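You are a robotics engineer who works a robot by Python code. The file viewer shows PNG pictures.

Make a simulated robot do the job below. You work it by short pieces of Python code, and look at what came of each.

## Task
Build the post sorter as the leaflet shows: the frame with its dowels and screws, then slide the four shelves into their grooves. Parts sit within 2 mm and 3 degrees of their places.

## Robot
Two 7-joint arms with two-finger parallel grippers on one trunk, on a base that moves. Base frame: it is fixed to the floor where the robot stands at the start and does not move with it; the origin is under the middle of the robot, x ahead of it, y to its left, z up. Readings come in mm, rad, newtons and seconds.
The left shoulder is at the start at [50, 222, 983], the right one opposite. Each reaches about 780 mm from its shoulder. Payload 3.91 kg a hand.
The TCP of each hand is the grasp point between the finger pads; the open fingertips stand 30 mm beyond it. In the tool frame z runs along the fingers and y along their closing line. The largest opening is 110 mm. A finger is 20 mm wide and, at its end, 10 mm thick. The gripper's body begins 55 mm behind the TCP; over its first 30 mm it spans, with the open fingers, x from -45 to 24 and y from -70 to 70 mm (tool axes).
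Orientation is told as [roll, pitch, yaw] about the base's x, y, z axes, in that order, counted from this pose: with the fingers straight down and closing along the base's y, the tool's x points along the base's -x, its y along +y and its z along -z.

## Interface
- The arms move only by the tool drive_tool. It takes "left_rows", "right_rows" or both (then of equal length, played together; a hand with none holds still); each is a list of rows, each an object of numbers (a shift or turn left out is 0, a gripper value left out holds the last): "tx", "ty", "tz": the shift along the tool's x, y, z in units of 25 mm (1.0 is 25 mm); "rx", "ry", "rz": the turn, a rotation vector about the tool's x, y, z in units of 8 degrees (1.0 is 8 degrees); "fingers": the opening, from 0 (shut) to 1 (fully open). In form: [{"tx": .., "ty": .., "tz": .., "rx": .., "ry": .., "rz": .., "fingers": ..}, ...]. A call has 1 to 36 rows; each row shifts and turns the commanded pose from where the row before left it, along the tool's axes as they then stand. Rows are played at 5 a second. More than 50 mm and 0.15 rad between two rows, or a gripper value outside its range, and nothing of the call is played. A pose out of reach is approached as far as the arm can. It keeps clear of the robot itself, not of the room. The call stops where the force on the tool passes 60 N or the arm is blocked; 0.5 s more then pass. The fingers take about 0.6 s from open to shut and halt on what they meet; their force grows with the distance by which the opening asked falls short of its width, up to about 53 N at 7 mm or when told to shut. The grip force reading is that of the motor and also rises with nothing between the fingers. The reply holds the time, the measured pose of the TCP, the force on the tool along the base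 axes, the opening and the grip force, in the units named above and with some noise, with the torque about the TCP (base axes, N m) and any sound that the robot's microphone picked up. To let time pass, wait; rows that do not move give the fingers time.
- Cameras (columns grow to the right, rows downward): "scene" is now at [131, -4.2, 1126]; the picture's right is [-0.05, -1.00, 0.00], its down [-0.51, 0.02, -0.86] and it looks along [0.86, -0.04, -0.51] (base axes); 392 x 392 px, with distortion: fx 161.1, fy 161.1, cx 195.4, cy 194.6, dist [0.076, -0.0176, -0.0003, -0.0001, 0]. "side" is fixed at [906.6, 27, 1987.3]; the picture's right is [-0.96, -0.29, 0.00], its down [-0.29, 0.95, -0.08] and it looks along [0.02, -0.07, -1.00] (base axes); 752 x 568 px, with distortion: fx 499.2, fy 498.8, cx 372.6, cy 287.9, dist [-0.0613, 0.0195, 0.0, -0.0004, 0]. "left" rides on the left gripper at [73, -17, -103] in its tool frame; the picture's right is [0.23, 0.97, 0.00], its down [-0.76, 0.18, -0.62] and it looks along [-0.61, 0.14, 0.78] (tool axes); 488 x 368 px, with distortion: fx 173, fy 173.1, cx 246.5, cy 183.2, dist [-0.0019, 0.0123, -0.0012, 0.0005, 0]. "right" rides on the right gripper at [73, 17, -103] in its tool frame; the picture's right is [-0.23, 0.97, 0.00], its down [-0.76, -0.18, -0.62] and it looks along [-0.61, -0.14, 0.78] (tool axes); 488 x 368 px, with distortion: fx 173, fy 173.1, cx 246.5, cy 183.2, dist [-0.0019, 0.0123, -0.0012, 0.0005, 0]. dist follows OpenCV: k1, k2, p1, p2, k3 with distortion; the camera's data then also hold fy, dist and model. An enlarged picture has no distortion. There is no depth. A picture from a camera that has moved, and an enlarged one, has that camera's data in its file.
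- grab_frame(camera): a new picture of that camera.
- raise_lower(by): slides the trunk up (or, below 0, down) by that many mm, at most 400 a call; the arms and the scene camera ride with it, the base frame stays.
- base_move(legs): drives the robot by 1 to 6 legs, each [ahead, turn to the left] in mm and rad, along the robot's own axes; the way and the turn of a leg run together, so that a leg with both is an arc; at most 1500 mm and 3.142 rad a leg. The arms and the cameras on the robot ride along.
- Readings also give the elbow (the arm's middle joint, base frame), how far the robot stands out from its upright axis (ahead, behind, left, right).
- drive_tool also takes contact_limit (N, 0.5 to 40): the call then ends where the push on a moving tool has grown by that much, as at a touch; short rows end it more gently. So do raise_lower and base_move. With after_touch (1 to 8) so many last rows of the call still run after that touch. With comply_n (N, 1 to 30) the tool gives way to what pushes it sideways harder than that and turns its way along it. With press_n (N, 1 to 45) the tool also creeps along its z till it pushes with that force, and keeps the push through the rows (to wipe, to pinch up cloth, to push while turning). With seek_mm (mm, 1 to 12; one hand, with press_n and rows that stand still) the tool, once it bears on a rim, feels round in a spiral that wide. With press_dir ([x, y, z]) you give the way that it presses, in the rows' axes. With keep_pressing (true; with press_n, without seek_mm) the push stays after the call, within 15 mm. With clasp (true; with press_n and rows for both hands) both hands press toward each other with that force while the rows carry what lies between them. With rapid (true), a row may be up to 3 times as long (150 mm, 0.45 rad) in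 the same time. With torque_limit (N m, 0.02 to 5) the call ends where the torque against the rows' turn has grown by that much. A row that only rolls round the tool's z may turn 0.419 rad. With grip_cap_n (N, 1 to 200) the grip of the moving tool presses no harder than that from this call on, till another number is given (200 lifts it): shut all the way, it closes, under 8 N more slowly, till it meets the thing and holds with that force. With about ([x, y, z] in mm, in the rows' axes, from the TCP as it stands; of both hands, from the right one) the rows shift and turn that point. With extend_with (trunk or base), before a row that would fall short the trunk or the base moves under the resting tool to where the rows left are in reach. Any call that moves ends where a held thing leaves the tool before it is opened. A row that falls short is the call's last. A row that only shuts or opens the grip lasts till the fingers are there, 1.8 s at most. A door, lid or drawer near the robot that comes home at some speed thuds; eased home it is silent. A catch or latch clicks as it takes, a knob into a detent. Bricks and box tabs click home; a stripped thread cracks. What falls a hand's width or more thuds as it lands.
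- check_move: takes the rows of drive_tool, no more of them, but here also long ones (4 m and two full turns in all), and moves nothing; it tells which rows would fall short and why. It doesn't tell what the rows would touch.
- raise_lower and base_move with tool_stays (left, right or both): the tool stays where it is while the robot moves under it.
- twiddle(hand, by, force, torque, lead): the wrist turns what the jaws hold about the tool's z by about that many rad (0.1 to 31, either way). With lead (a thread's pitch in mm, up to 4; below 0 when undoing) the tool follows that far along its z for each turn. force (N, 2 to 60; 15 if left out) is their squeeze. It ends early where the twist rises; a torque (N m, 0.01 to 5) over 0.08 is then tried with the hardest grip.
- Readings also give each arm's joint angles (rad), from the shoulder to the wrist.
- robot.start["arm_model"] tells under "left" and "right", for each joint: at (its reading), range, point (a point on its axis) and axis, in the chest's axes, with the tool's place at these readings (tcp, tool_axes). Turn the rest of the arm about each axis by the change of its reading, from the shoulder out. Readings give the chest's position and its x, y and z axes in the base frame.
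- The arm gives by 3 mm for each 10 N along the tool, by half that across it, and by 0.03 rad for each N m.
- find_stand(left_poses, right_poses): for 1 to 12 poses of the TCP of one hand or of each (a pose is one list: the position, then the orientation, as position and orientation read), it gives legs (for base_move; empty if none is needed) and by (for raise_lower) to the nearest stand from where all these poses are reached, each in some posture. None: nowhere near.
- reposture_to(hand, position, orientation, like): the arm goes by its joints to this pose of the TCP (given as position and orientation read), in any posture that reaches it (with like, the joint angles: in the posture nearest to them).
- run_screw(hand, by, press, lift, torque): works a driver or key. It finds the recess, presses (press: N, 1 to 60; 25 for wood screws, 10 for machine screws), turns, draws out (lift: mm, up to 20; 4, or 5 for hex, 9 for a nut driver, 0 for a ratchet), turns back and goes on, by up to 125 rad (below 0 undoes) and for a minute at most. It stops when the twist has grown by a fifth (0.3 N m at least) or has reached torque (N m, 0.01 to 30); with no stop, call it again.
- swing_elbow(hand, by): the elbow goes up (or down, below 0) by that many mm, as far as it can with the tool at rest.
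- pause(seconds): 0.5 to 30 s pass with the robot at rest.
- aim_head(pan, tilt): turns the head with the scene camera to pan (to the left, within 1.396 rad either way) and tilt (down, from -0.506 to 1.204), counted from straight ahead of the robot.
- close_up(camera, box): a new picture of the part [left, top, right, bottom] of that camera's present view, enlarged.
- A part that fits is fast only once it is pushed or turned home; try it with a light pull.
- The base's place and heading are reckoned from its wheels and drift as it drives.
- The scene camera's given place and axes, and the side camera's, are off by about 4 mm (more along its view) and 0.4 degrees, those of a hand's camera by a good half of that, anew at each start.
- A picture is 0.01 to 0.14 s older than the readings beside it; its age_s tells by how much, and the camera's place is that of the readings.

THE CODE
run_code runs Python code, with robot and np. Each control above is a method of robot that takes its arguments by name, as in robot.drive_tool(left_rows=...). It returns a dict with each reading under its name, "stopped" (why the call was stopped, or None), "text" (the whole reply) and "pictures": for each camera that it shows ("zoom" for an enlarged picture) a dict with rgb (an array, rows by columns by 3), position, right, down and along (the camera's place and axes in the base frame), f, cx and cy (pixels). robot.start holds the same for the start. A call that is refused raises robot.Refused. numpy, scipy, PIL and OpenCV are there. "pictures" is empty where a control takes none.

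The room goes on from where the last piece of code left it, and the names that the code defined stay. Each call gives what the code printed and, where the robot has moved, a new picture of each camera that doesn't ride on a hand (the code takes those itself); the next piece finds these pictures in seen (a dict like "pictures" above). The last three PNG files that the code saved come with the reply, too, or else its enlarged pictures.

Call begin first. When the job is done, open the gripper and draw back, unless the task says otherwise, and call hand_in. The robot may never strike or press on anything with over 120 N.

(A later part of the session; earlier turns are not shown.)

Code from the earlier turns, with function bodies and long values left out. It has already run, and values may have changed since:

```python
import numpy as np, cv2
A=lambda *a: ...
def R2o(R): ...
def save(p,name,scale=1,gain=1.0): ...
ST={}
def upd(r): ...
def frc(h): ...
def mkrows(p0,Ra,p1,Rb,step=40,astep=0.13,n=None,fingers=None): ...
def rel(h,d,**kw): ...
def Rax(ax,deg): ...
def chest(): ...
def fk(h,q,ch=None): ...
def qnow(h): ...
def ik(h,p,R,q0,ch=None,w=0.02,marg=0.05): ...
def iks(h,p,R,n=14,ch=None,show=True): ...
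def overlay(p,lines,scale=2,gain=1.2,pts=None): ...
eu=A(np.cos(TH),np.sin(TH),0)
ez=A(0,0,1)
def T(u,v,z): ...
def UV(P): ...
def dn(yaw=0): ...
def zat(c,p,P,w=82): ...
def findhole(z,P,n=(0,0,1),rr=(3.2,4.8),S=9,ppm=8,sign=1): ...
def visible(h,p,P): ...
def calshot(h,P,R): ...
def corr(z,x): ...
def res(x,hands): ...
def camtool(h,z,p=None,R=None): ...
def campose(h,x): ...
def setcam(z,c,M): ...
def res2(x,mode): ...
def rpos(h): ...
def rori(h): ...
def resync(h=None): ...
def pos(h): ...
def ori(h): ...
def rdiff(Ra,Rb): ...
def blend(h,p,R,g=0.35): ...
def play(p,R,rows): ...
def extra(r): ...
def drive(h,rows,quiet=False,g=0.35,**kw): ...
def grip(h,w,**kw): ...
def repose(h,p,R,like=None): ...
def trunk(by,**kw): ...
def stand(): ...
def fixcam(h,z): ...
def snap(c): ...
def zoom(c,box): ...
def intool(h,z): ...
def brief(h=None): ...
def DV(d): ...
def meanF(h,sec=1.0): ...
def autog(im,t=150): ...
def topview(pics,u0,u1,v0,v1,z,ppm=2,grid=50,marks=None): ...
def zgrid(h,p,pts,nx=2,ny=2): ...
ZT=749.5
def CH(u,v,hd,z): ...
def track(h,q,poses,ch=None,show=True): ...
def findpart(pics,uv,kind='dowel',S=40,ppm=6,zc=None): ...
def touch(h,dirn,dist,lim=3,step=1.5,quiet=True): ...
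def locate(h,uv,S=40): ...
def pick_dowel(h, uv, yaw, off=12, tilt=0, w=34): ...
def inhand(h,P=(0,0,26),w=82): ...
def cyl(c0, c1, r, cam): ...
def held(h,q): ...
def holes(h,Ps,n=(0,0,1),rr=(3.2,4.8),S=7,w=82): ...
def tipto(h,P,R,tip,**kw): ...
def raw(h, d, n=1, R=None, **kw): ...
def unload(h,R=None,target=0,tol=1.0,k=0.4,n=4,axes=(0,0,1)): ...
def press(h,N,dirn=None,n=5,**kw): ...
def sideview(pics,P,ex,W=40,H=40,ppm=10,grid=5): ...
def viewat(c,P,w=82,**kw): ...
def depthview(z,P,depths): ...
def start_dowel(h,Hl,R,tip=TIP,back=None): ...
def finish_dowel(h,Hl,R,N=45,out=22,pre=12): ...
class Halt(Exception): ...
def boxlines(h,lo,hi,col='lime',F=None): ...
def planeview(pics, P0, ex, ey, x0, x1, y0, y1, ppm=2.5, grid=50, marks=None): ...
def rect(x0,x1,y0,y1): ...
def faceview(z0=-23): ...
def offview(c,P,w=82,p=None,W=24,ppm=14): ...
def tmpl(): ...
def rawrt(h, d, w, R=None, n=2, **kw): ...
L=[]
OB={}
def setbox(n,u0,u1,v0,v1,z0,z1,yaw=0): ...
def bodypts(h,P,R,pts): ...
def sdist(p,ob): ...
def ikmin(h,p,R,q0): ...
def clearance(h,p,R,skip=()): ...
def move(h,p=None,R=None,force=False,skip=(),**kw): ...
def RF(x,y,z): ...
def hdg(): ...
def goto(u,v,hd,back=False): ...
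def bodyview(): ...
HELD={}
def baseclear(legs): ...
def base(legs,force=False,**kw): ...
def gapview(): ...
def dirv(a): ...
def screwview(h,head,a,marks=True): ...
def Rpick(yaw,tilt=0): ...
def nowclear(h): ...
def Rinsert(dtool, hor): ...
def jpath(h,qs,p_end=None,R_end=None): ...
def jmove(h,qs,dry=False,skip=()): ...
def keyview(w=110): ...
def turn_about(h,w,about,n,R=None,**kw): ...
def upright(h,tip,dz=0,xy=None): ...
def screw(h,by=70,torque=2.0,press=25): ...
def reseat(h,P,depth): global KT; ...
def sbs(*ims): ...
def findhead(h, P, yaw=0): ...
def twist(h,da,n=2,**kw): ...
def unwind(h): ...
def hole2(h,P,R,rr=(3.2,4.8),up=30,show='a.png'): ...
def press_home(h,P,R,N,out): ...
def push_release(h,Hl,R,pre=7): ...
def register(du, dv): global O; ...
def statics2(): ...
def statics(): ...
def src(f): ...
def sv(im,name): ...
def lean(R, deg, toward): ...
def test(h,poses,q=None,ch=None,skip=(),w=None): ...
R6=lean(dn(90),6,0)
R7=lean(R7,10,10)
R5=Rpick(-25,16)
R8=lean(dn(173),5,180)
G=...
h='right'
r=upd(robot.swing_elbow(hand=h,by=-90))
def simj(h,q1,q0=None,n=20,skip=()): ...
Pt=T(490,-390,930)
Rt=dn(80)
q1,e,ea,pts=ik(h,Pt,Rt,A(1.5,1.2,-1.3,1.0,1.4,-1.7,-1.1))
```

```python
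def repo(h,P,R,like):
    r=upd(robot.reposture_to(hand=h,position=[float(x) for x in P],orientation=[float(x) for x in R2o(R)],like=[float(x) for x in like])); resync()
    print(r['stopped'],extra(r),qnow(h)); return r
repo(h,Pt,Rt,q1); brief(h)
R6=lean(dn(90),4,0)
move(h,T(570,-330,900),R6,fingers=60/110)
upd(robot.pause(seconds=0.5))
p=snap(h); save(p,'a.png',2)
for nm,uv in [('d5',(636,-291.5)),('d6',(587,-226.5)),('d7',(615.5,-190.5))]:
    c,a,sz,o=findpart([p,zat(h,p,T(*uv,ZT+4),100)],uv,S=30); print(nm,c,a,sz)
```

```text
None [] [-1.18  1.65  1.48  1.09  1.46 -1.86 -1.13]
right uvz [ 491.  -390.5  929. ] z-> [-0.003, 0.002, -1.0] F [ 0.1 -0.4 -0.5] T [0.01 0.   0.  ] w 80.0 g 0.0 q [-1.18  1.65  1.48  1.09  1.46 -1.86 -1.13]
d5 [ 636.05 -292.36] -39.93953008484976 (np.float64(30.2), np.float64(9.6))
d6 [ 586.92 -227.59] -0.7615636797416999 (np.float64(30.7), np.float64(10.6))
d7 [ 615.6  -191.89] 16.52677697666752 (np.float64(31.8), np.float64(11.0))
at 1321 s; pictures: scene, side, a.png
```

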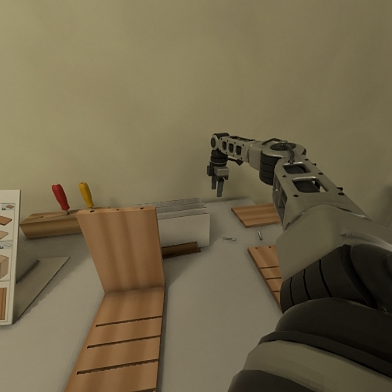

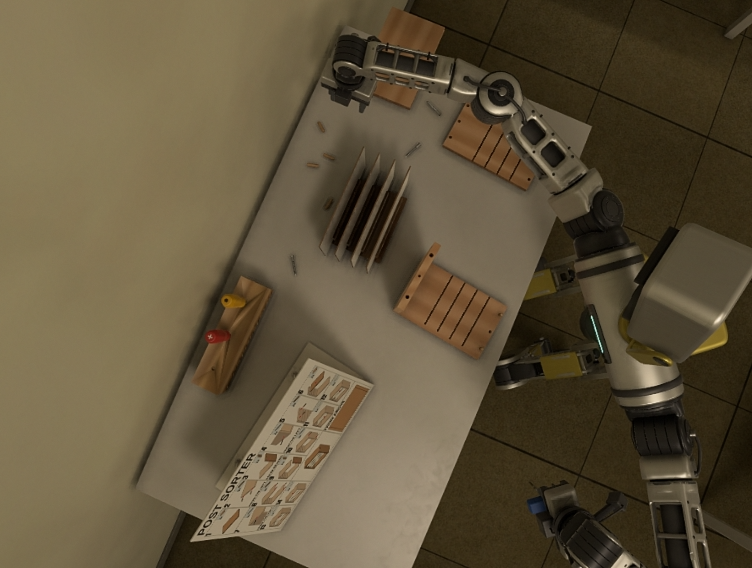

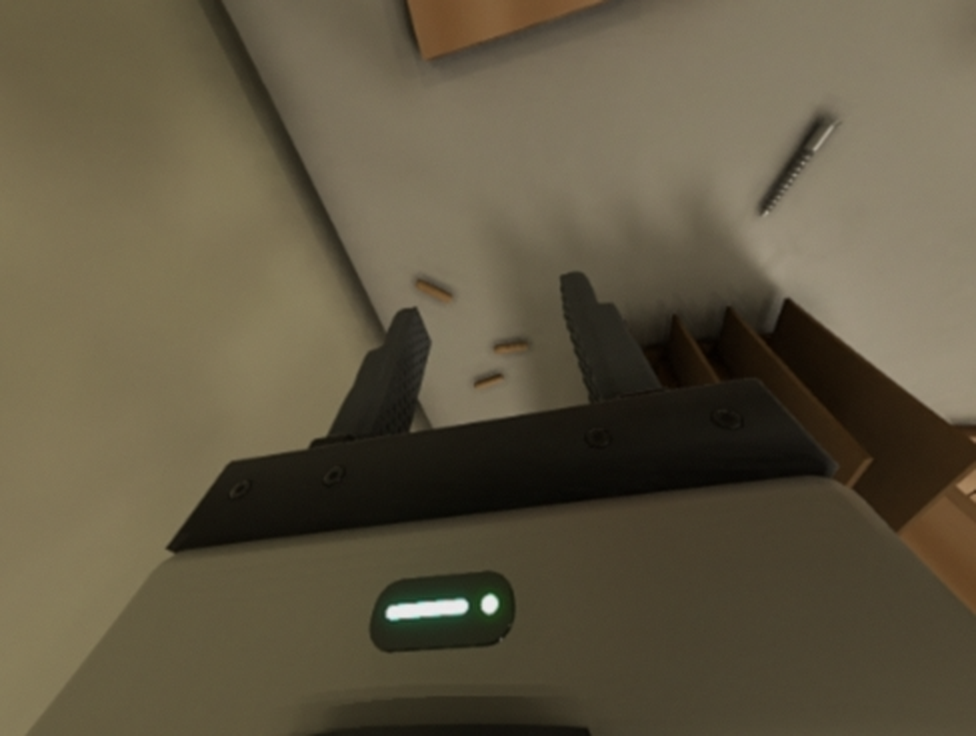

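```python
move(h,T(480,-380,950),dn(80)); print(qnow(h))
for Pt,Rt in [(T(520,-300,950),Rpick(40,15)),(T(400,-250,990),Rpick(30,30)),(T(380,-330,880),Rpick(20,40))]:
    q1,e,ea,pts=ik(h,Pt,Rt,A(1.2,1.0,-1.0,1.0,1.2,-1.5,-0.5)); print(q1,e,ea,UV(pts[3]))
    simj(h,q1)
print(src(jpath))
```

```text
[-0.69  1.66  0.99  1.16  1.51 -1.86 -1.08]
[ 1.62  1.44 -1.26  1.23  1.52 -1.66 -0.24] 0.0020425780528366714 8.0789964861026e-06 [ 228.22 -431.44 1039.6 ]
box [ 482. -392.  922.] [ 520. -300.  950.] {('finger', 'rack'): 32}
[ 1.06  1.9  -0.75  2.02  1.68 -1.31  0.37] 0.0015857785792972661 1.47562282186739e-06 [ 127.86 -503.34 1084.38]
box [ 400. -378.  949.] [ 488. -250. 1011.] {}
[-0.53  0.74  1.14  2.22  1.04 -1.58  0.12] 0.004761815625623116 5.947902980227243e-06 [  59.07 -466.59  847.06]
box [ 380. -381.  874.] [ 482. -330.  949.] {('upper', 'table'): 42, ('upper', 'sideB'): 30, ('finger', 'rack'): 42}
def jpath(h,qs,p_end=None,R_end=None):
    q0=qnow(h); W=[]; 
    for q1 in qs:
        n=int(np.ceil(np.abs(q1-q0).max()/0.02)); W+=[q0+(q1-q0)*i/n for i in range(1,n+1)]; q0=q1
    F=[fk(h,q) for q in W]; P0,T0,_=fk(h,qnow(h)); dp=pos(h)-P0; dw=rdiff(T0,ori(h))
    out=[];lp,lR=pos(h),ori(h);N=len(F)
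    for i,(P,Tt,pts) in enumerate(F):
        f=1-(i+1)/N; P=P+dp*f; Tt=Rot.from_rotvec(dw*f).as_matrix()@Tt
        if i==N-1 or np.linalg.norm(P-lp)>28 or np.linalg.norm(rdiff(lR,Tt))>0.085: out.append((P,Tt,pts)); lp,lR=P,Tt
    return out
at 1322 s; pictures: scene, side
```

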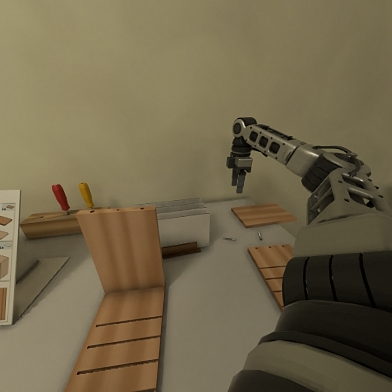

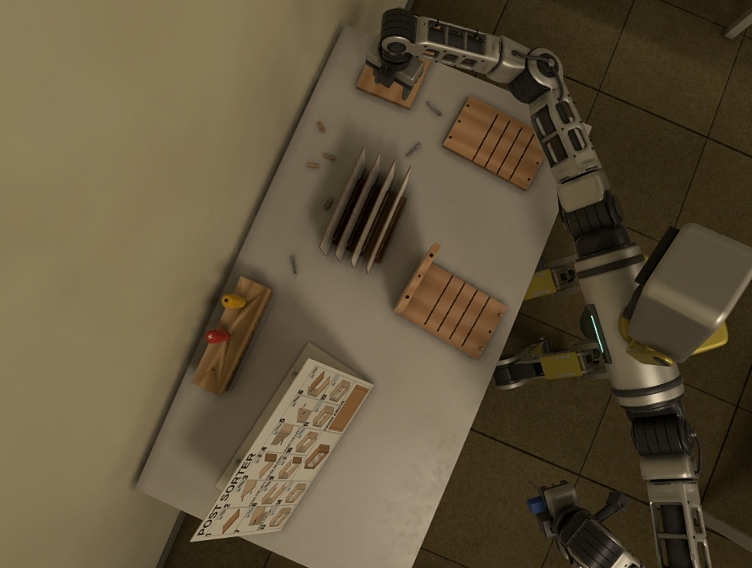

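```python
Pt,Rt=T(560,-320,915),dn(80)
q1,e,ea,pts=ik(h,Pt,Rt,A(1.3,1.0,-1.1,0.9,1.2,-1.7,-1.1)); print(q1,e,ea,UV(pts[3]))
w=simj(h,q1)
if not w or min(w.values())>20: repo(h,Pt,Rt,q1)
brief(h)
```

```text
[ 1.75  1.12 -1.54  0.62  1.46 -1.74 -1.23] 0.0024275640221026887 1.1924752170286708e-05 [ 276.55 -348.69 1057.79]
box [ 471. -431.  816.] [ 560. -319.  949.] {('finger', 'table'): 29}
None [] [ 1.73  1.11 -1.47  0.62  1.41 -1.76 -1.22]
right uvz [ 560.1 -319.6  915.2] z-> [0.006, 0.003, -1.0] F [-0.6  0.4 -0.7] T [ 0.02 -0.02  0.02] w 59.9 g 0.1 q [ 1.73  1.11 -1.47  0.62  1.41 -1.76 -1.22]
at 1328 s; pictures: scene, side
```

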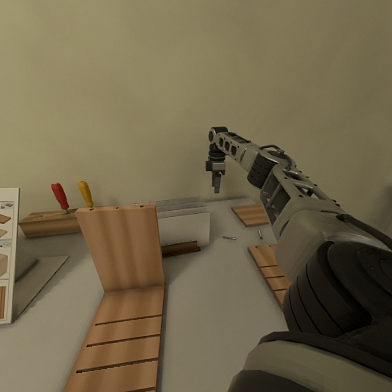

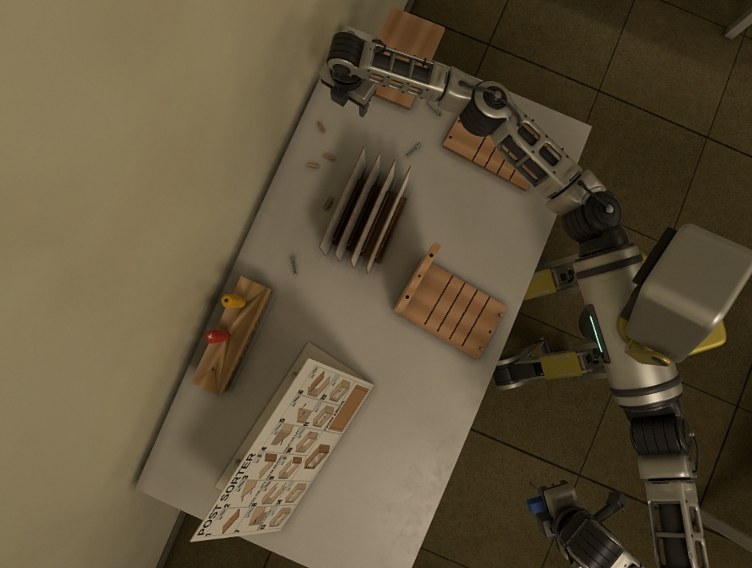

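```python
R6=lean(dn(90),4,0)
move(h,T(575,-320,900),R6); upd(robot.pause(seconds=0.5))
pa=snap(h)
move(h,T(575,-390,930),Rax(eu,12)@R6); upd(robot.pause(seconds=0.5))
pb=snap(h)
L=[([T(u,-239,760),T(u,-239,900),T(u,14,900)],'lime',str(u)) for u in (378,417,455,493)]
sv(overlay(pa,L,2.5),'a.png'); sv(overlay(pb,L,2.5),'b.png'); print(DV(ori(h)[:,2]))
```

```text
Traceback (most recent call last):
  File "code141", line 4, in <module>
    move(h,T(575,-390,930),Rax(eu,12)@R6); upd(robot.pause(seconds=0.5))
    ~~~~^^^^^^^^^^^^^^^^^^^^^^^^^^^^^^^^^
  File "code64", line 50, in move
    return _move(h,p,R,**kw)
  File "code47", line 11, in move
    if 'every row is in reach' not in t: raise Halt(h+' '+str(UV(p).round())+' '+t)
                                         ^^^^^^^^^^^^^^^^^^^^^^^^^^^^^^^^^^^^^^^^^^
Halt: right [ 575. -390.  930.] right hand would fall short: row 2 (row 2: the arm is stretched; short by 27.0 mm and 0.07 rad; no clear posture reaches the last pose from here; it does with the base 200.0 mm ahead and 0.0 to the left; it does with the tool turned by [-0.052, -0.506, -0.105] rad about the base axes; with extend_with the robot looks for a place from which the rows are in reach)
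at 1329 s; pictures: scene, side
```

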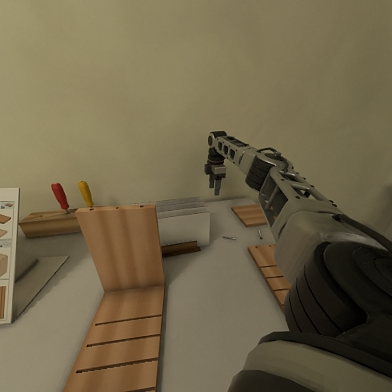

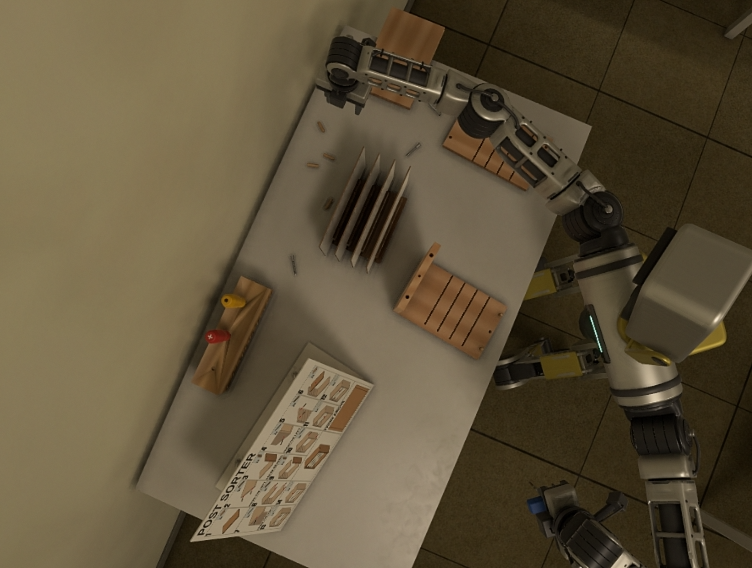

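```python
move(h,T(500,-360,930),Rpick(90,25)); upd(robot.pause(seconds=0.5))
pb=snap(h)
L=[([T(u,-239,760),T(u,-239,900),T(u,14,900)],'lime',str(u)) for u in (378,417,455,493)]
sv(overlay(pa,L,2.5),'a.png'); sv(overlay(pb,L,2.5),'b.png'); print(DV(ori(h)[:,2]))
```

```text
[ 0.    0.42 -0.91]
at 1331 s; pictures: scene, side, a.png, b.png
```

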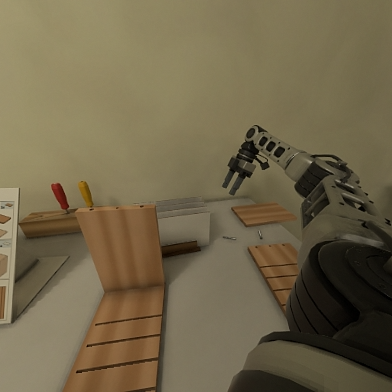

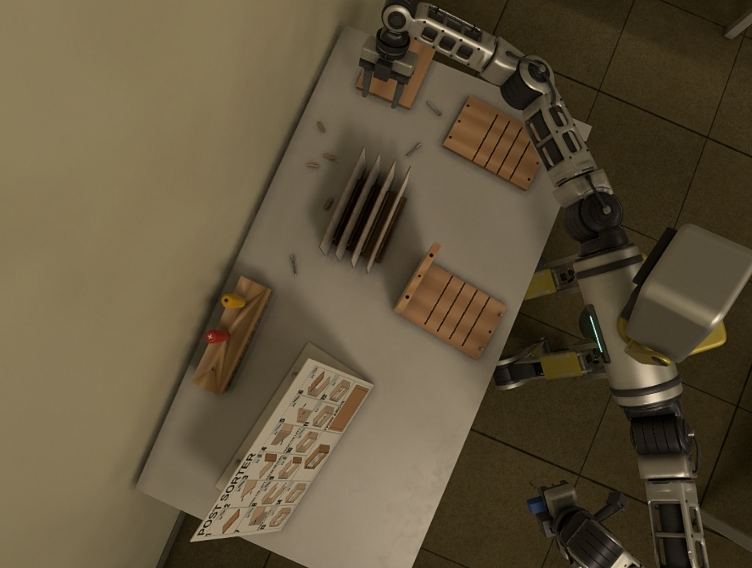

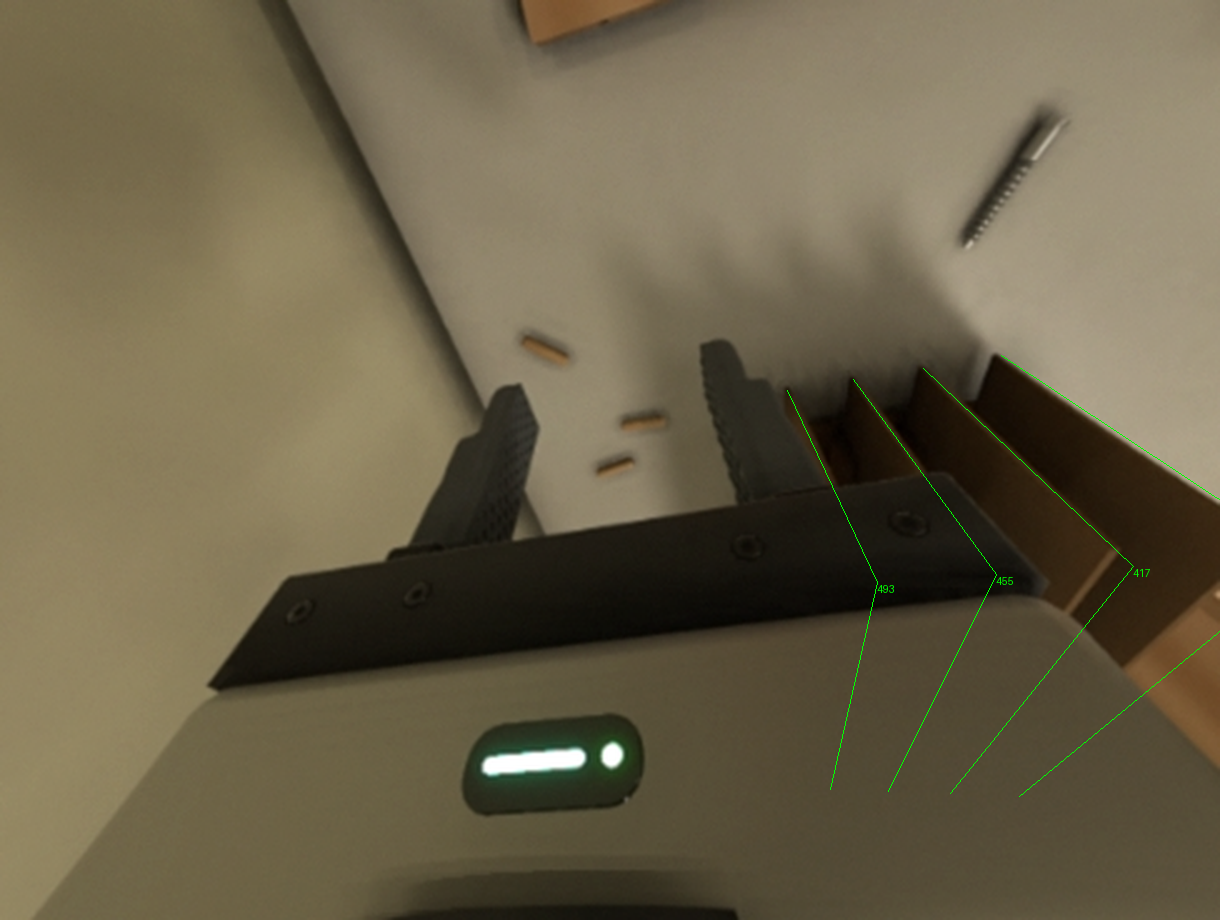

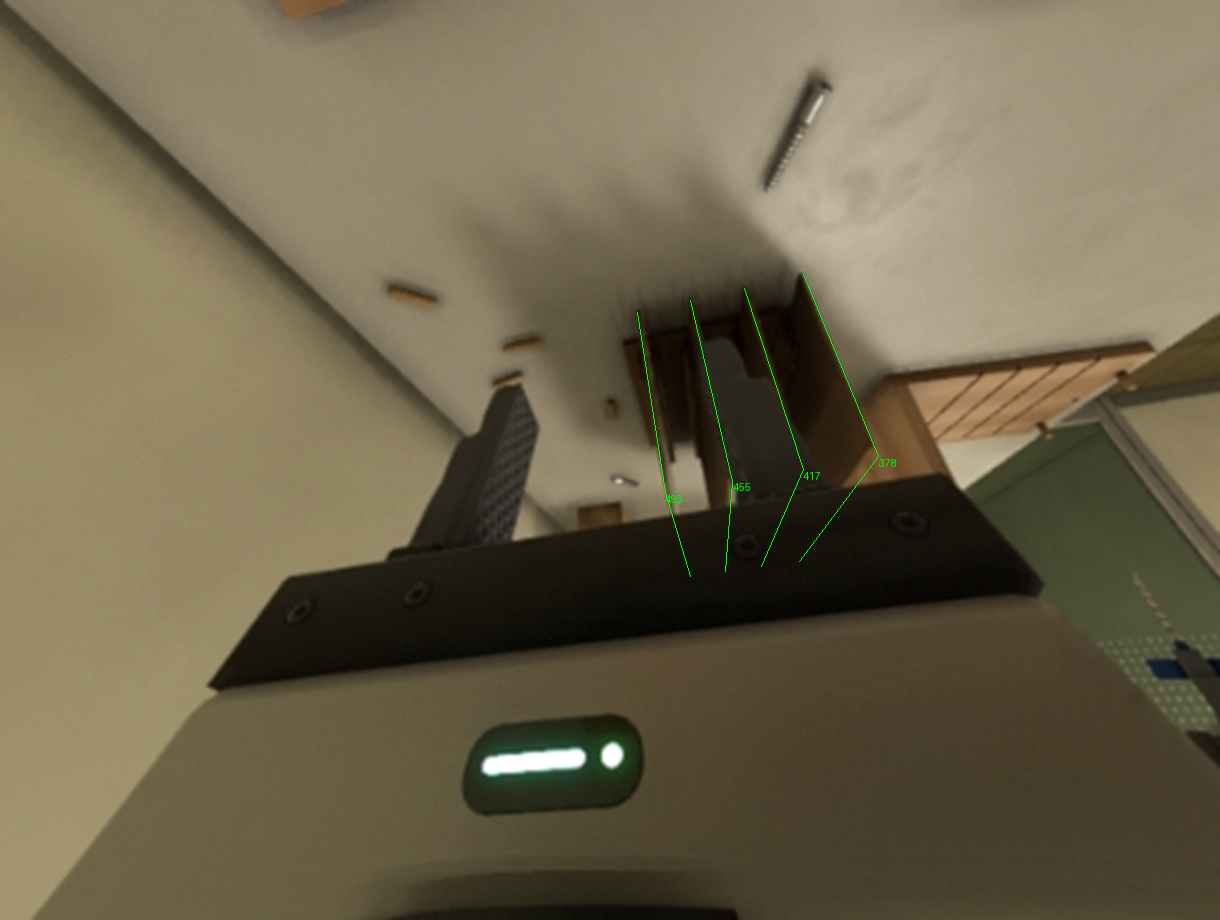

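```python
def gp(uv,R,up=0):
    # TCP pose with the fingertips' lowest corner 'up' over the table, centred on uv
    lo=min((R@A(x,y,30))[2] for x in(-10,10) for y in(-5,5))
    p=T(*uv,ZT)-R@A(0,0,26); p[2]=ZT-lo+up; return p
DW={'d5':(636,-292.4),'d6':(587,-227.6),'d7':(615.6,-191.9),'d8':(538.5,-115)}
for nm,R in [('d5',Rpick(-40,22)),('d5',Rpick(-30,19)),('d6',lean(dn(90),3.5,0)),('d7',lean(dn(55),9,10)),('d7',lean(dn(60),9,10)),('d7',Rpick(45,11)),('d8',lean(dn(173),4,180)),('d8',dn(173))]:
    print(nm); p=gp(DW[nm],R); test(h,[(p,R)],q=ik(h,p+ez*60,R,A(1.35,0.9,-1.3,0.6,1.3,-1.4,0.2-np.radians(np.degrees(np.arctan2(*DV(R[:,1])[[1,0]]))%360-90)))[0])
```

```text
d5
[ 629. -286.  781.] q [ 1.31  0.91 -1.23  0.52  1.05 -1.29  1.02] err 0.0 marg 0.48 sw 576 elb [ 292. -295.  982.] {('fore', 'rack'): 18, ('cam', 'rack'): 26}
d5
[ 629. -288.  781.] q [ 1.31  0.93 -1.2   0.5   1.12 -1.27  0.79] err 0.0 marg 0.46 sw 577 elb [ 291. -301.  983.] {('fore', 'rack'): 26, ('cam', 'rack'): 15}
d6
[ 585. -228.  780.] q [ 1.37  0.91 -1.33  0.54  1.42 -1.45 -1.27] err 0.0 marg 0.51 sw 575 elb [ 293. -293.  991.] {('fore', 'rack'): 27, ('body', 'rack'): 6}
d7
[ 612. -193.  781.] q [ 1.38  0.74 -1.15  0.31  1.25 -1.36 -0.74] err 0.0 marg 0.27 sw 585 elb [ 298. -242.  989.] {('fore', 'rack'): 26, ('cam', 'rack'): 12}
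d7
[ 612. -193.  781.] q [ 1.38  0.74 -1.16  0.31  1.25 -1.36 -0.82] err 0.0 marg 0.27 sw 585 elb [ 298. -242.  989.] {('fore', 'rack'): 26, ('cam', 'rack'): 18}
d7
[ 612. -195.  781.] q [ 1.41  0.71 -1.13  0.15  1.35 -1.35 -0.7 ] err 0.7 marg 0.12 sw 587 elb [ 298. -233.  995.] {('fore', 'rack'): 27, ('cam', 'rack'): 7}
d8
[ 540. -115.  780.] q [ 1.43  0.77 -1.48  0.64  1.55 -1.54 -2.47] err 0.0 marg 0.46 sw 569 elb [ 298. -248.  996.] {('fore', 'rack'): 26, ('wrist', 'rack'): 12, ('body', 'rack'): 1, ('finger', 'rack'): 28}
d8
[ 538. -115.  780.] q [ 1.42  0.84 -1.49  0.81  1.52 -1.48 -2.38] err 0.0 marg 0.53 sw 554 elb [ 297. -271.  996.] {('fore', 'rack'): 24, ('wrist', 'rack'): 1, ('body', 'rack'): -6, ('finger', 'rack'): 28}
at 1331 s; pictures: none, as the robot has not moved
```

```python
def fetch(nm,R,w,look=True,skip=(),dxy=(0,0)):
    h='right'; uv=A(*DW[nm])
    move(h,gp(uv+dxy,R,22),R,fingers=w/110,contact_limit=4,step=10,skip=skip); upd(robot.pause(seconds=0.5))
    p=snap(h); c,a,sz,o=findpart([p,zat(h,p,T(*uv,ZT+4),100)],uv,S=25); print(nm,c,a,sz); sv(o,'a.png'); save(p,'b.png',2)
    if c is not None and np.linalg.norm(c-uv)<4 and abs(sz[0]-31)<3.5: uv=c
    move(h,gp(uv+dxy,R,4),R,contact_limit=4,step=5,skip=skip)
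    ok=touch(h,-ez,8,lim=2.5); print('touch',ok,UV(pos(h)),gp(uv,R)[2])
    rel(h,ez*0.7); grip(h,0,grip_cap_n=20); print('w',ST[h+'_grip_width'],'F',frc(h))
    rel(h,ez*20,step=8); print('w',ST[h+'_grip_width'])
R5=Rpick(-35,20)
move(h,T(560,-330,970),Rpick(20,15),fingers=30/110)
move(h,T(600,-292,950),R5)
move(h,gp(DW['d5'],R5,70),R5)
fetch('d5',R5,30); brief(h); save(snap(h),'c.png',2)
```

```text
d5 [ 635.77 -290.99] -39.9532877090826 (np.float64(34.7), np.float64(8.0))
touch True [ 630.08 -285.71  781.9 ] 781.1109800568339
w 6.1 F [ 0.   0.9 -1. ]
w 6.1
right uvz [ 629.7 -287.4  800.9] z-> [0.281, -0.197, -0.939] F [-0.6  0.2 -0.6] T [-0.03  0.01 -0.01] w 6.1 g 33.2 q [ 1.35  0.92 -1.26  0.48  1.12 -1.29  0.89]
at 1346 s; pictures: scene, side, a.png, b.png, c.png
```

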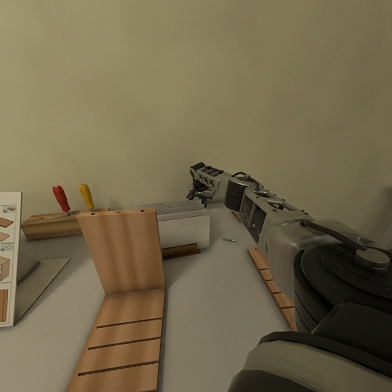

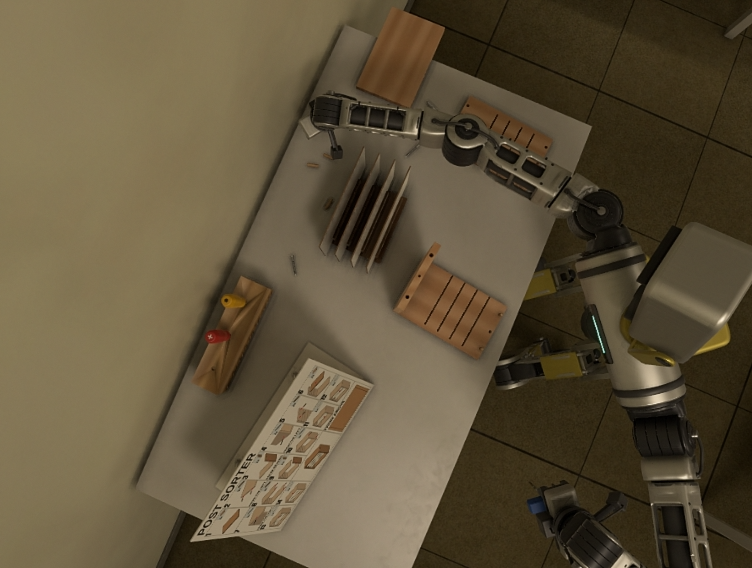

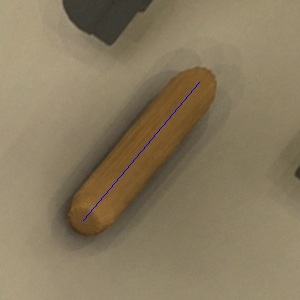

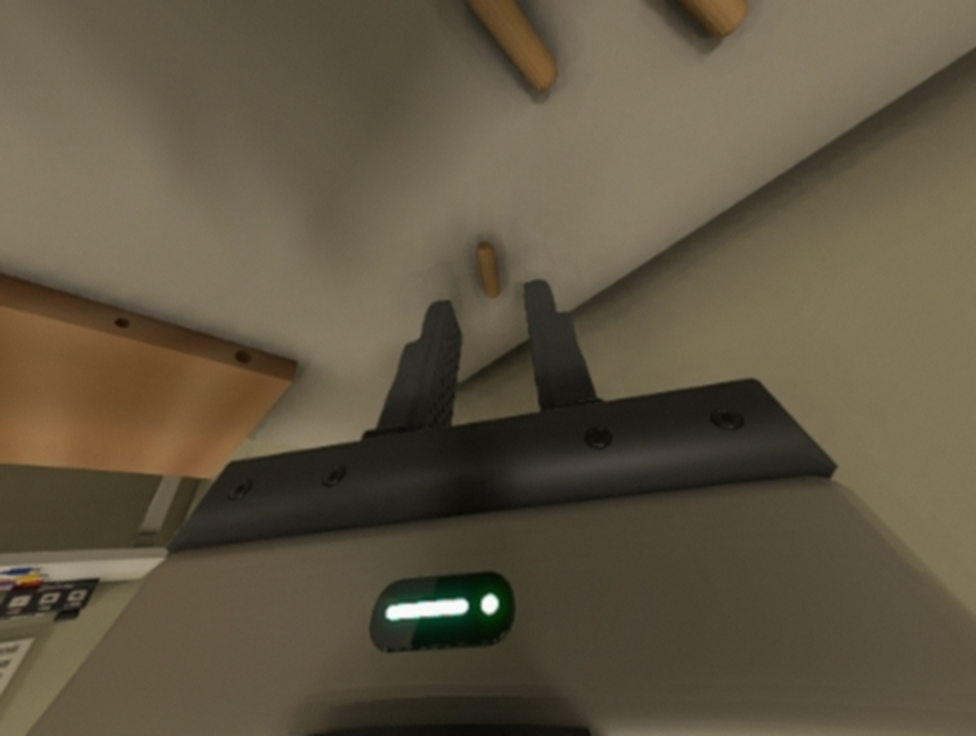

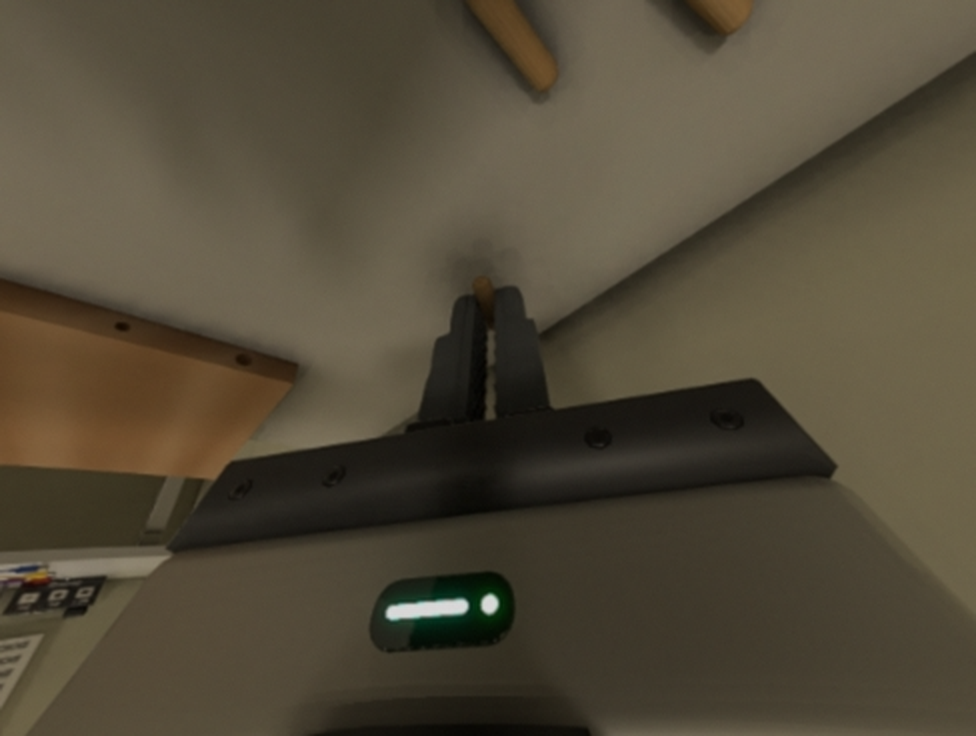

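```python
Rs=Rpick(10,20)
test(h,[(gp(DW['d5'],R5,90),R5),(T(590,-310,930),R5),(T(470,-350,940),Rs),(T(315,-305,900),Rs),(gp((315,-305),Rs,3),Rs)])
```

```text
[ 629. -287.  871.] q [ 1.51  0.96 -1.31  0.55  1.11 -1.42  0.87] err 0.0 marg 0.51 sw 575 elb [ 292. -303. 1031.] {}
[ 590. -310.  930.] q [ 1.7   1.19 -1.48  0.93  1.19 -1.58  0.99] err 0.0 marg 0.43 sw 542 elb [ 270. -368. 1055.] {}
[ 470. -350.  940.] q [ 0.85  1.85 -0.78  1.63  1.63 -1.32  0.38] err 0.0 marg 0.43 sw 431 elb [ 150. -492. 1092.] {}
[ 315. -305.  900.] q [ 1.22  2.16 -1.19  2.34  1.53 -1.24  0.76] err 0.0 marg 0.17 sw 265 elb [  54. -527. 1095.] {}
[ 306. -307.  784.] q [ 0.84  2.08 -1.42  2.34  1.1  -0.78  1.06] err 0.0 marg 0.17 sw 264 elb [  97. -508. 1124.] {('finger', 'sideB'): 11}
at 1346 s; pictures: none, as the robot has not moved
```

```python
def setdown(uv,R,w):
    h='right'
    move(h,gp(uv,R,6),R,step=20); ok=touch(h,-ez,10,lim=2.5); print('touch',ok,UV(pos(h)))
    rel(h,ez*0.6); grip(h,w); upd(robot.pause(seconds=0.5)); rel(h,ez*40,step=20)
    p=snap(h); c,a,sz,o=findpart([p,zat(h,p,T(*uv,ZT+4),100)],uv,S=35); print('lies at',c,a,sz); sv(o,'a.png'); return c,a
move(h,gp(DW['d5'],R5,90),R5); move(h,T(590,-310,930),R5); move(h,T(470,-350,940),Rs); print(qnow(h)); move(h,T(315,-300,900),Rs); print(qnow(h),ST['right_grip_width'])
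STG={}; STG['d5']=setdown((315,-300),Rs,20); brief(h)
```

```text
[ 1.41  1.75 -1.16  1.62  1.49 -1.5   0.36]
[ 1.48  2.09 -1.32  2.34  1.48 -1.41  0.77] 6.1
touch True [ 305.12 -303.34  782.2 ]
lies at [ 311.42 -301.35] 10.022486285898406 (np.float64(34.2), np.float64(8.2))
right uvz [ 304.3 -303.1  821.9] z-> [0.334, 0.061, -0.941] F [0.3 0.3 0.6] T [-0.01 -0.03  0.  ] w 20.3 g 0.0 q [ 1.38  2.12 -1.59  2.38  1.24 -1.13  0.85]
at 1356 s; pictures: scene, side, a.png
```

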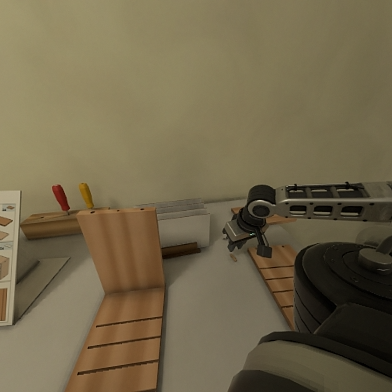

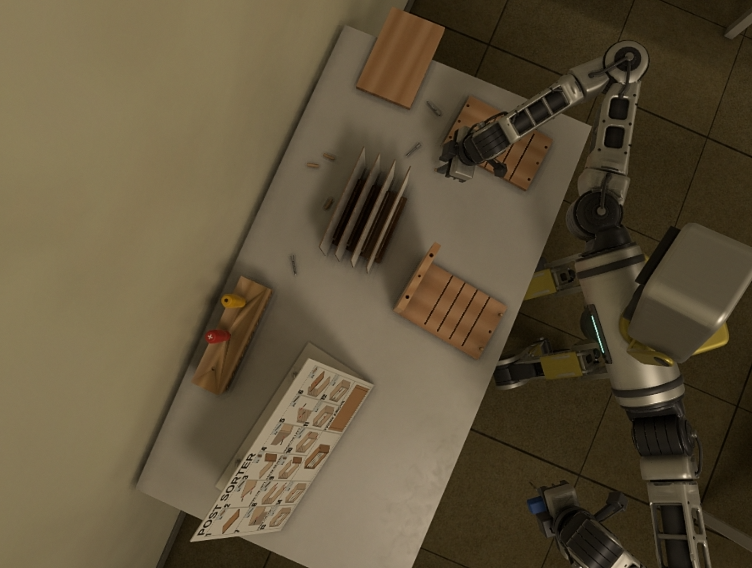

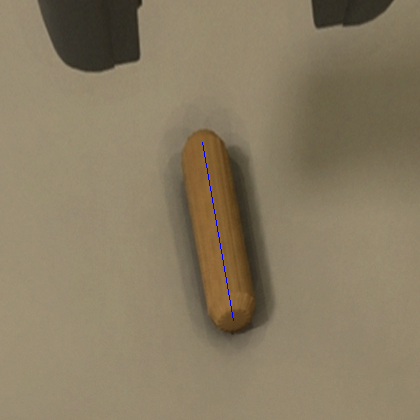

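```python
R6=lean(dn(90),3.5,0)
move(h,T(320,-310,900),Rs); move(h,T(470,-350,930),Rpick(50,10)); move(h,T(580,-310,900),R6,fingers=42/110); print(qnow(h))
move(h,gp((587,-290),R6,45),R6)
move(h,gp(DW['d6'],R6,30),R6,contact_limit=3,step=10)
fetch('d6',R6,42); brief(h); save(snap(h),'c.png',2)
```

```text
[ 1.55  1.04 -1.14  0.54  1.2  -1.71 -1.44]
  near: right [ 585. -228.  810.] {('body', 'rack'): 6}
d6 [ 586.75 -226.48] -0.5528222824737707 (np.float64(30.7), np.float64(9.3))
touch True [ 586.11 -226.54  782.5 ] 779.7492866503303
w 29.3 F [-0.6  0.1 -0.4]
w 29.3
right uvz [ 586.6 -226.6  803.3] z-> [0.057, 0.002, -0.998] F [-0.5 -0.1 -0.1] T [ 0.01 -0.01  0.01] w 29.3 g 15.8 q [ 1.35  0.91 -1.15  0.55  1.27 -1.53 -1.29]
at 1371 s; pictures: scene, side, a.png, b.png, c.png
```

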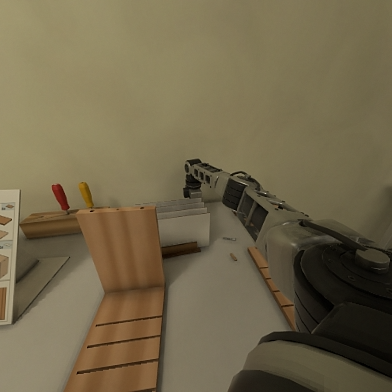

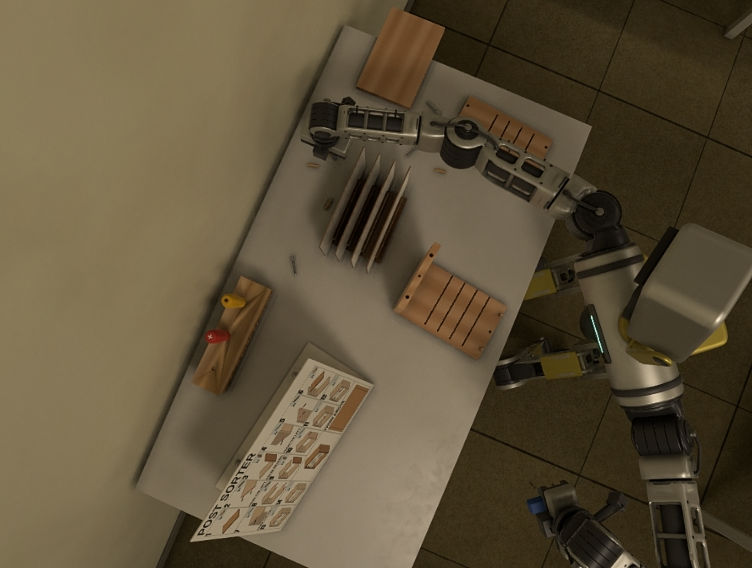

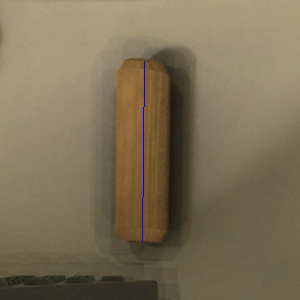

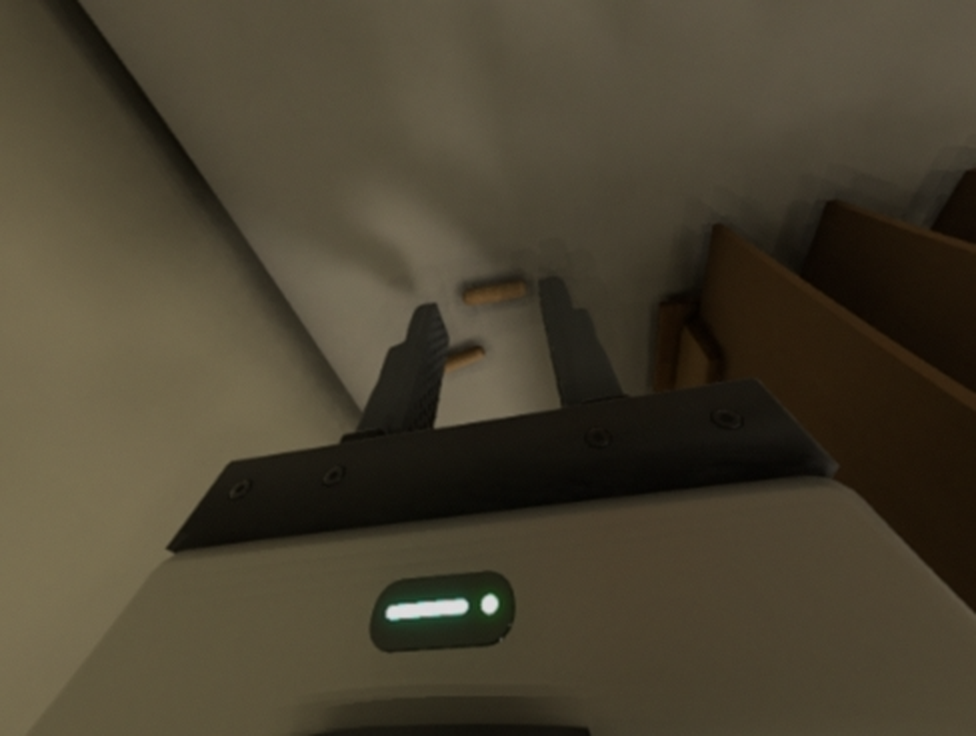

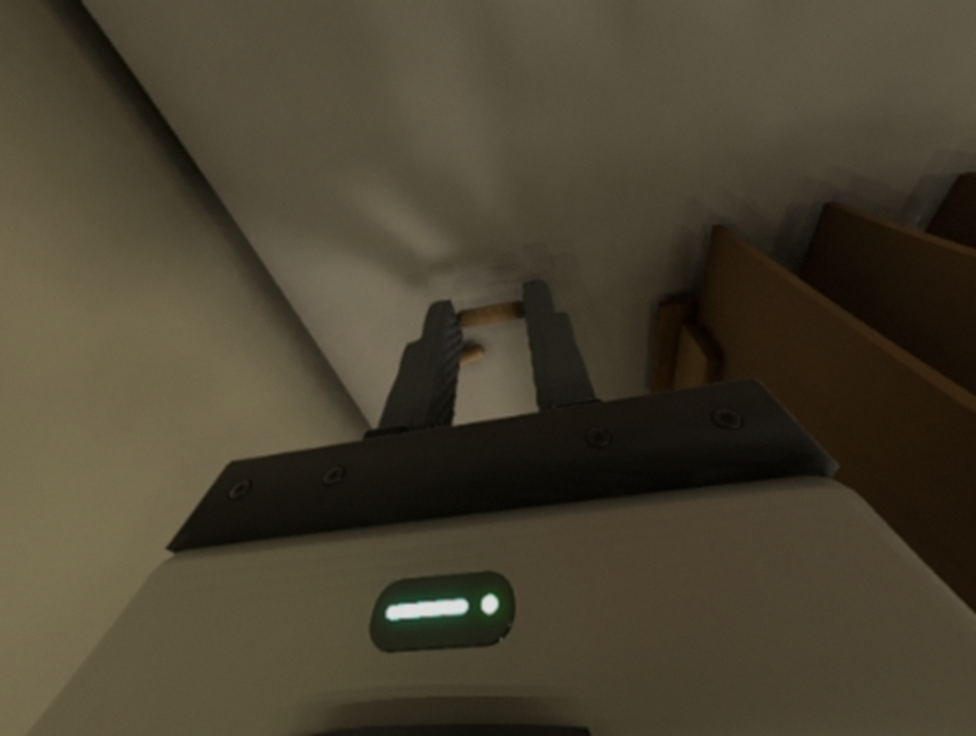

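```python
move(h,gp((587,-305),R6,45),R6,contact_limit=4,step=15); move(h,T(540,-340,880),R6); move(h,T(400,-335,870),dn(90)); move(h,T(265,-310,860),dn(90)); move(h,T(258,-258,850),dn(90)); print(qnow(h),ST['right_grip_width'])
STG['d6']=setdown((258,-258),dn(90),40); brief(h)
```

```text
[ 1.16  1.91 -1.22  2.37  1.64 -1.46 -0.41] 29.3
touch True [ 257.62 -258.45  781.9 ]
lies at [ 258.16 -257.7 ] -0.7941266871876115 (np.float64(30.2), np.float64(9.0))
right uvz [ 257.6 -259.   823.2] z-> [0.005, 0.002, -1.0] F [-0.5 -0.1  0.3] T [-0.01  0.02 -0.05] w 39.9 g 0.0 q [ 1.09  1.92 -1.27  2.37  1.57 -1.35 -0.42]
at 1385 s; pictures: scene, side, a.png
```

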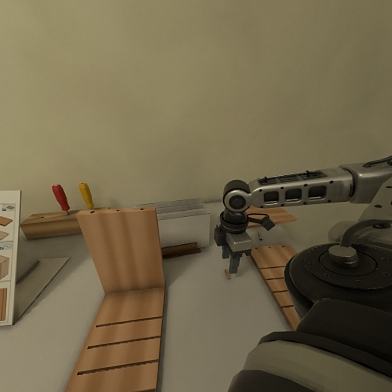

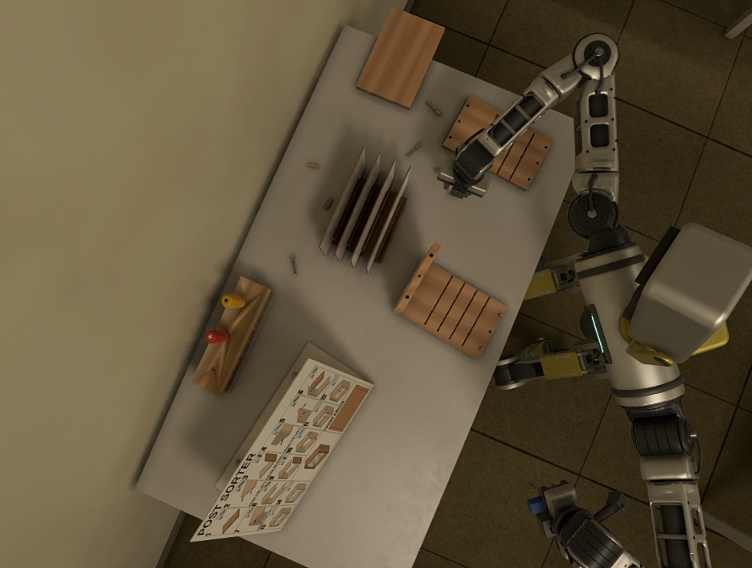

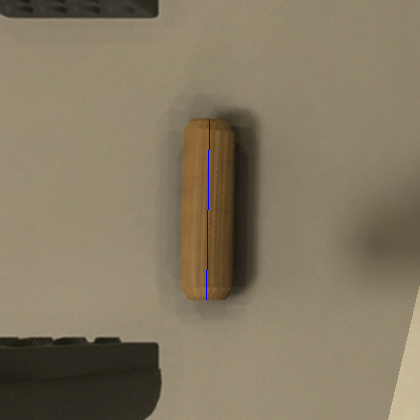

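```python
R7=Rpick(195,-15); print(DV(R7[:,2]))
Rm=lean(dn(140),12,0)
P7=[(T(265,-310,860),dn(90)),(T(400,-335,870),dn(90)),(T(530,-340,890),lean(dn(90),5,0)),(T(570,-330,890),Rm),(T(600,-320,880),R7),(gp((612,-290),R7,50),R7),(gp(DW['d7'],R7,30),R7),(gp(DW['d7'],R7,0),R7)]
test(h,P7)
```

```text
[ 0.25  0.07 -0.97]
[ 265. -310.  860.] q [ 1.01  2.13 -1.14  2.31  1.75 -1.33 -0.68] err 0.0 marg 0.21 sw 274 elb [  74. -517. 1115.] {}
[ 400. -335.  870.] q [ 0.52  1.91 -0.71  1.73  1.84 -1.36 -0.96] err 0.0 marg 0.48 sw 411 elb [ 156. -480. 1114.] {}
[ 530. -340.  890.] q [-0.58  1.94  0.26  1.07  1.99 -1.34 -1.27] err 0.0 marg 0.57 sw 524 elb [ 234. -406. 1114.] {}
[ 570. -330.  890.] q [-0.77  1.99  0.39  0.95  2.   -1.22 -2.17] err 0.0 marg 0.38 sw 539 elb [ 249. -385. 1110.] {}
[ 600. -320.  880.] q [-1.1   1.85  1.    1.03  1.65 -1.25 -2.95] err 22.6 marg 0.05 sw 529 elb [ 249. -401. 1066.] {('cam', 'wall'): 20}
[ 606. -292.  831.] q [-1.1   1.95  0.73  1.    1.85 -1.05 -2.95] err 20.0 marg 0.05 sw 533 elb [ 262. -377. 1074.] {('cam', 'wall'): 14}
[ 609. -194.  811.] q [-1.1   2.28  0.36  0.95  2.3  -0.86 -2.95] err 18.1 marg 0.05 sw 539 elb [ 285. -295. 1105.] {('cam', 'wall'): 11}
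[ 609. -194.  781.] q [-1.1   2.31  0.25  1.01  2.38 -0.74 -2.95] err 27.1 marg 0.05 sw 531 elb [ 285. -290. 1106.] {('cam', 'wall'): 11}
at 1385 s; pictures: none, as the robot has not moved
```

```python
move(h,T(275,-310,870),dn(90),fingers=24/110); print(qnow(h))
move(h,T(470,-350,930),Rpick(70,5)); print(qnow(h)); move(h,T(565,-320,900),lean(dn(90),5,0)); print(qnow(h))
test(h,[(T(585,-310,890),Rm),(T(600,-300,870),R7),(gp((612,-270),R7,50),R7),(gp(DW['d7'],R7,30),R7),(gp(DW['d7'],R7,0),R7)])
```

```text
[ 1.19  2.06 -1.22  2.26  1.72 -1.47 -0.67]
[ 1.19  1.56 -0.9   1.3   1.55 -1.8  -0.8 ]
[ 1.37  1.15 -0.91  0.76  1.13 -1.76 -1.36]
[ 585. -310.  890.] q [ 1.59  1.22 -1.43  0.86  1.41 -1.5  -2.14] err 0.0 marg 0.40 sw 549 elb [ 267. -378. 1042.] {}
[ 600. -300.  870.] q [ 1.77  1.27 -1.81  1.    1.57 -1.28 -2.95] err 16.5 marg 0.05 sw 533 elb [ 259. -392. 1053.] {('cam', 'wall'): 20}
[ 606. -272.  831.] q [ 1.59  1.19 -1.69  0.93  1.57 -1.21 -2.95] err 12.1 marg 0.05 sw 542 elb [ 270. -371. 1036.] {('cam', 'wall'): 14}
[ 609. -194.  811.] q [ 1.5   0.98 -1.61  0.74  1.57 -1.21 -2.95] err 1.1 marg 0.05 sw 561 elb [ 292. -309. 1022.] {('cam', 'wall'): 11}
[ 609. -194.  781.] q [ 1.42  0.96 -1.59  0.72  1.57 -1.15 -2.95] err 2.3 marg 0.05 sw 562 elb [ 292. -306. 1009.] {('fore', 'rack'): 25, ('cam', 'wall'): 11}
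at 1388 s; pictures: scene, side
```

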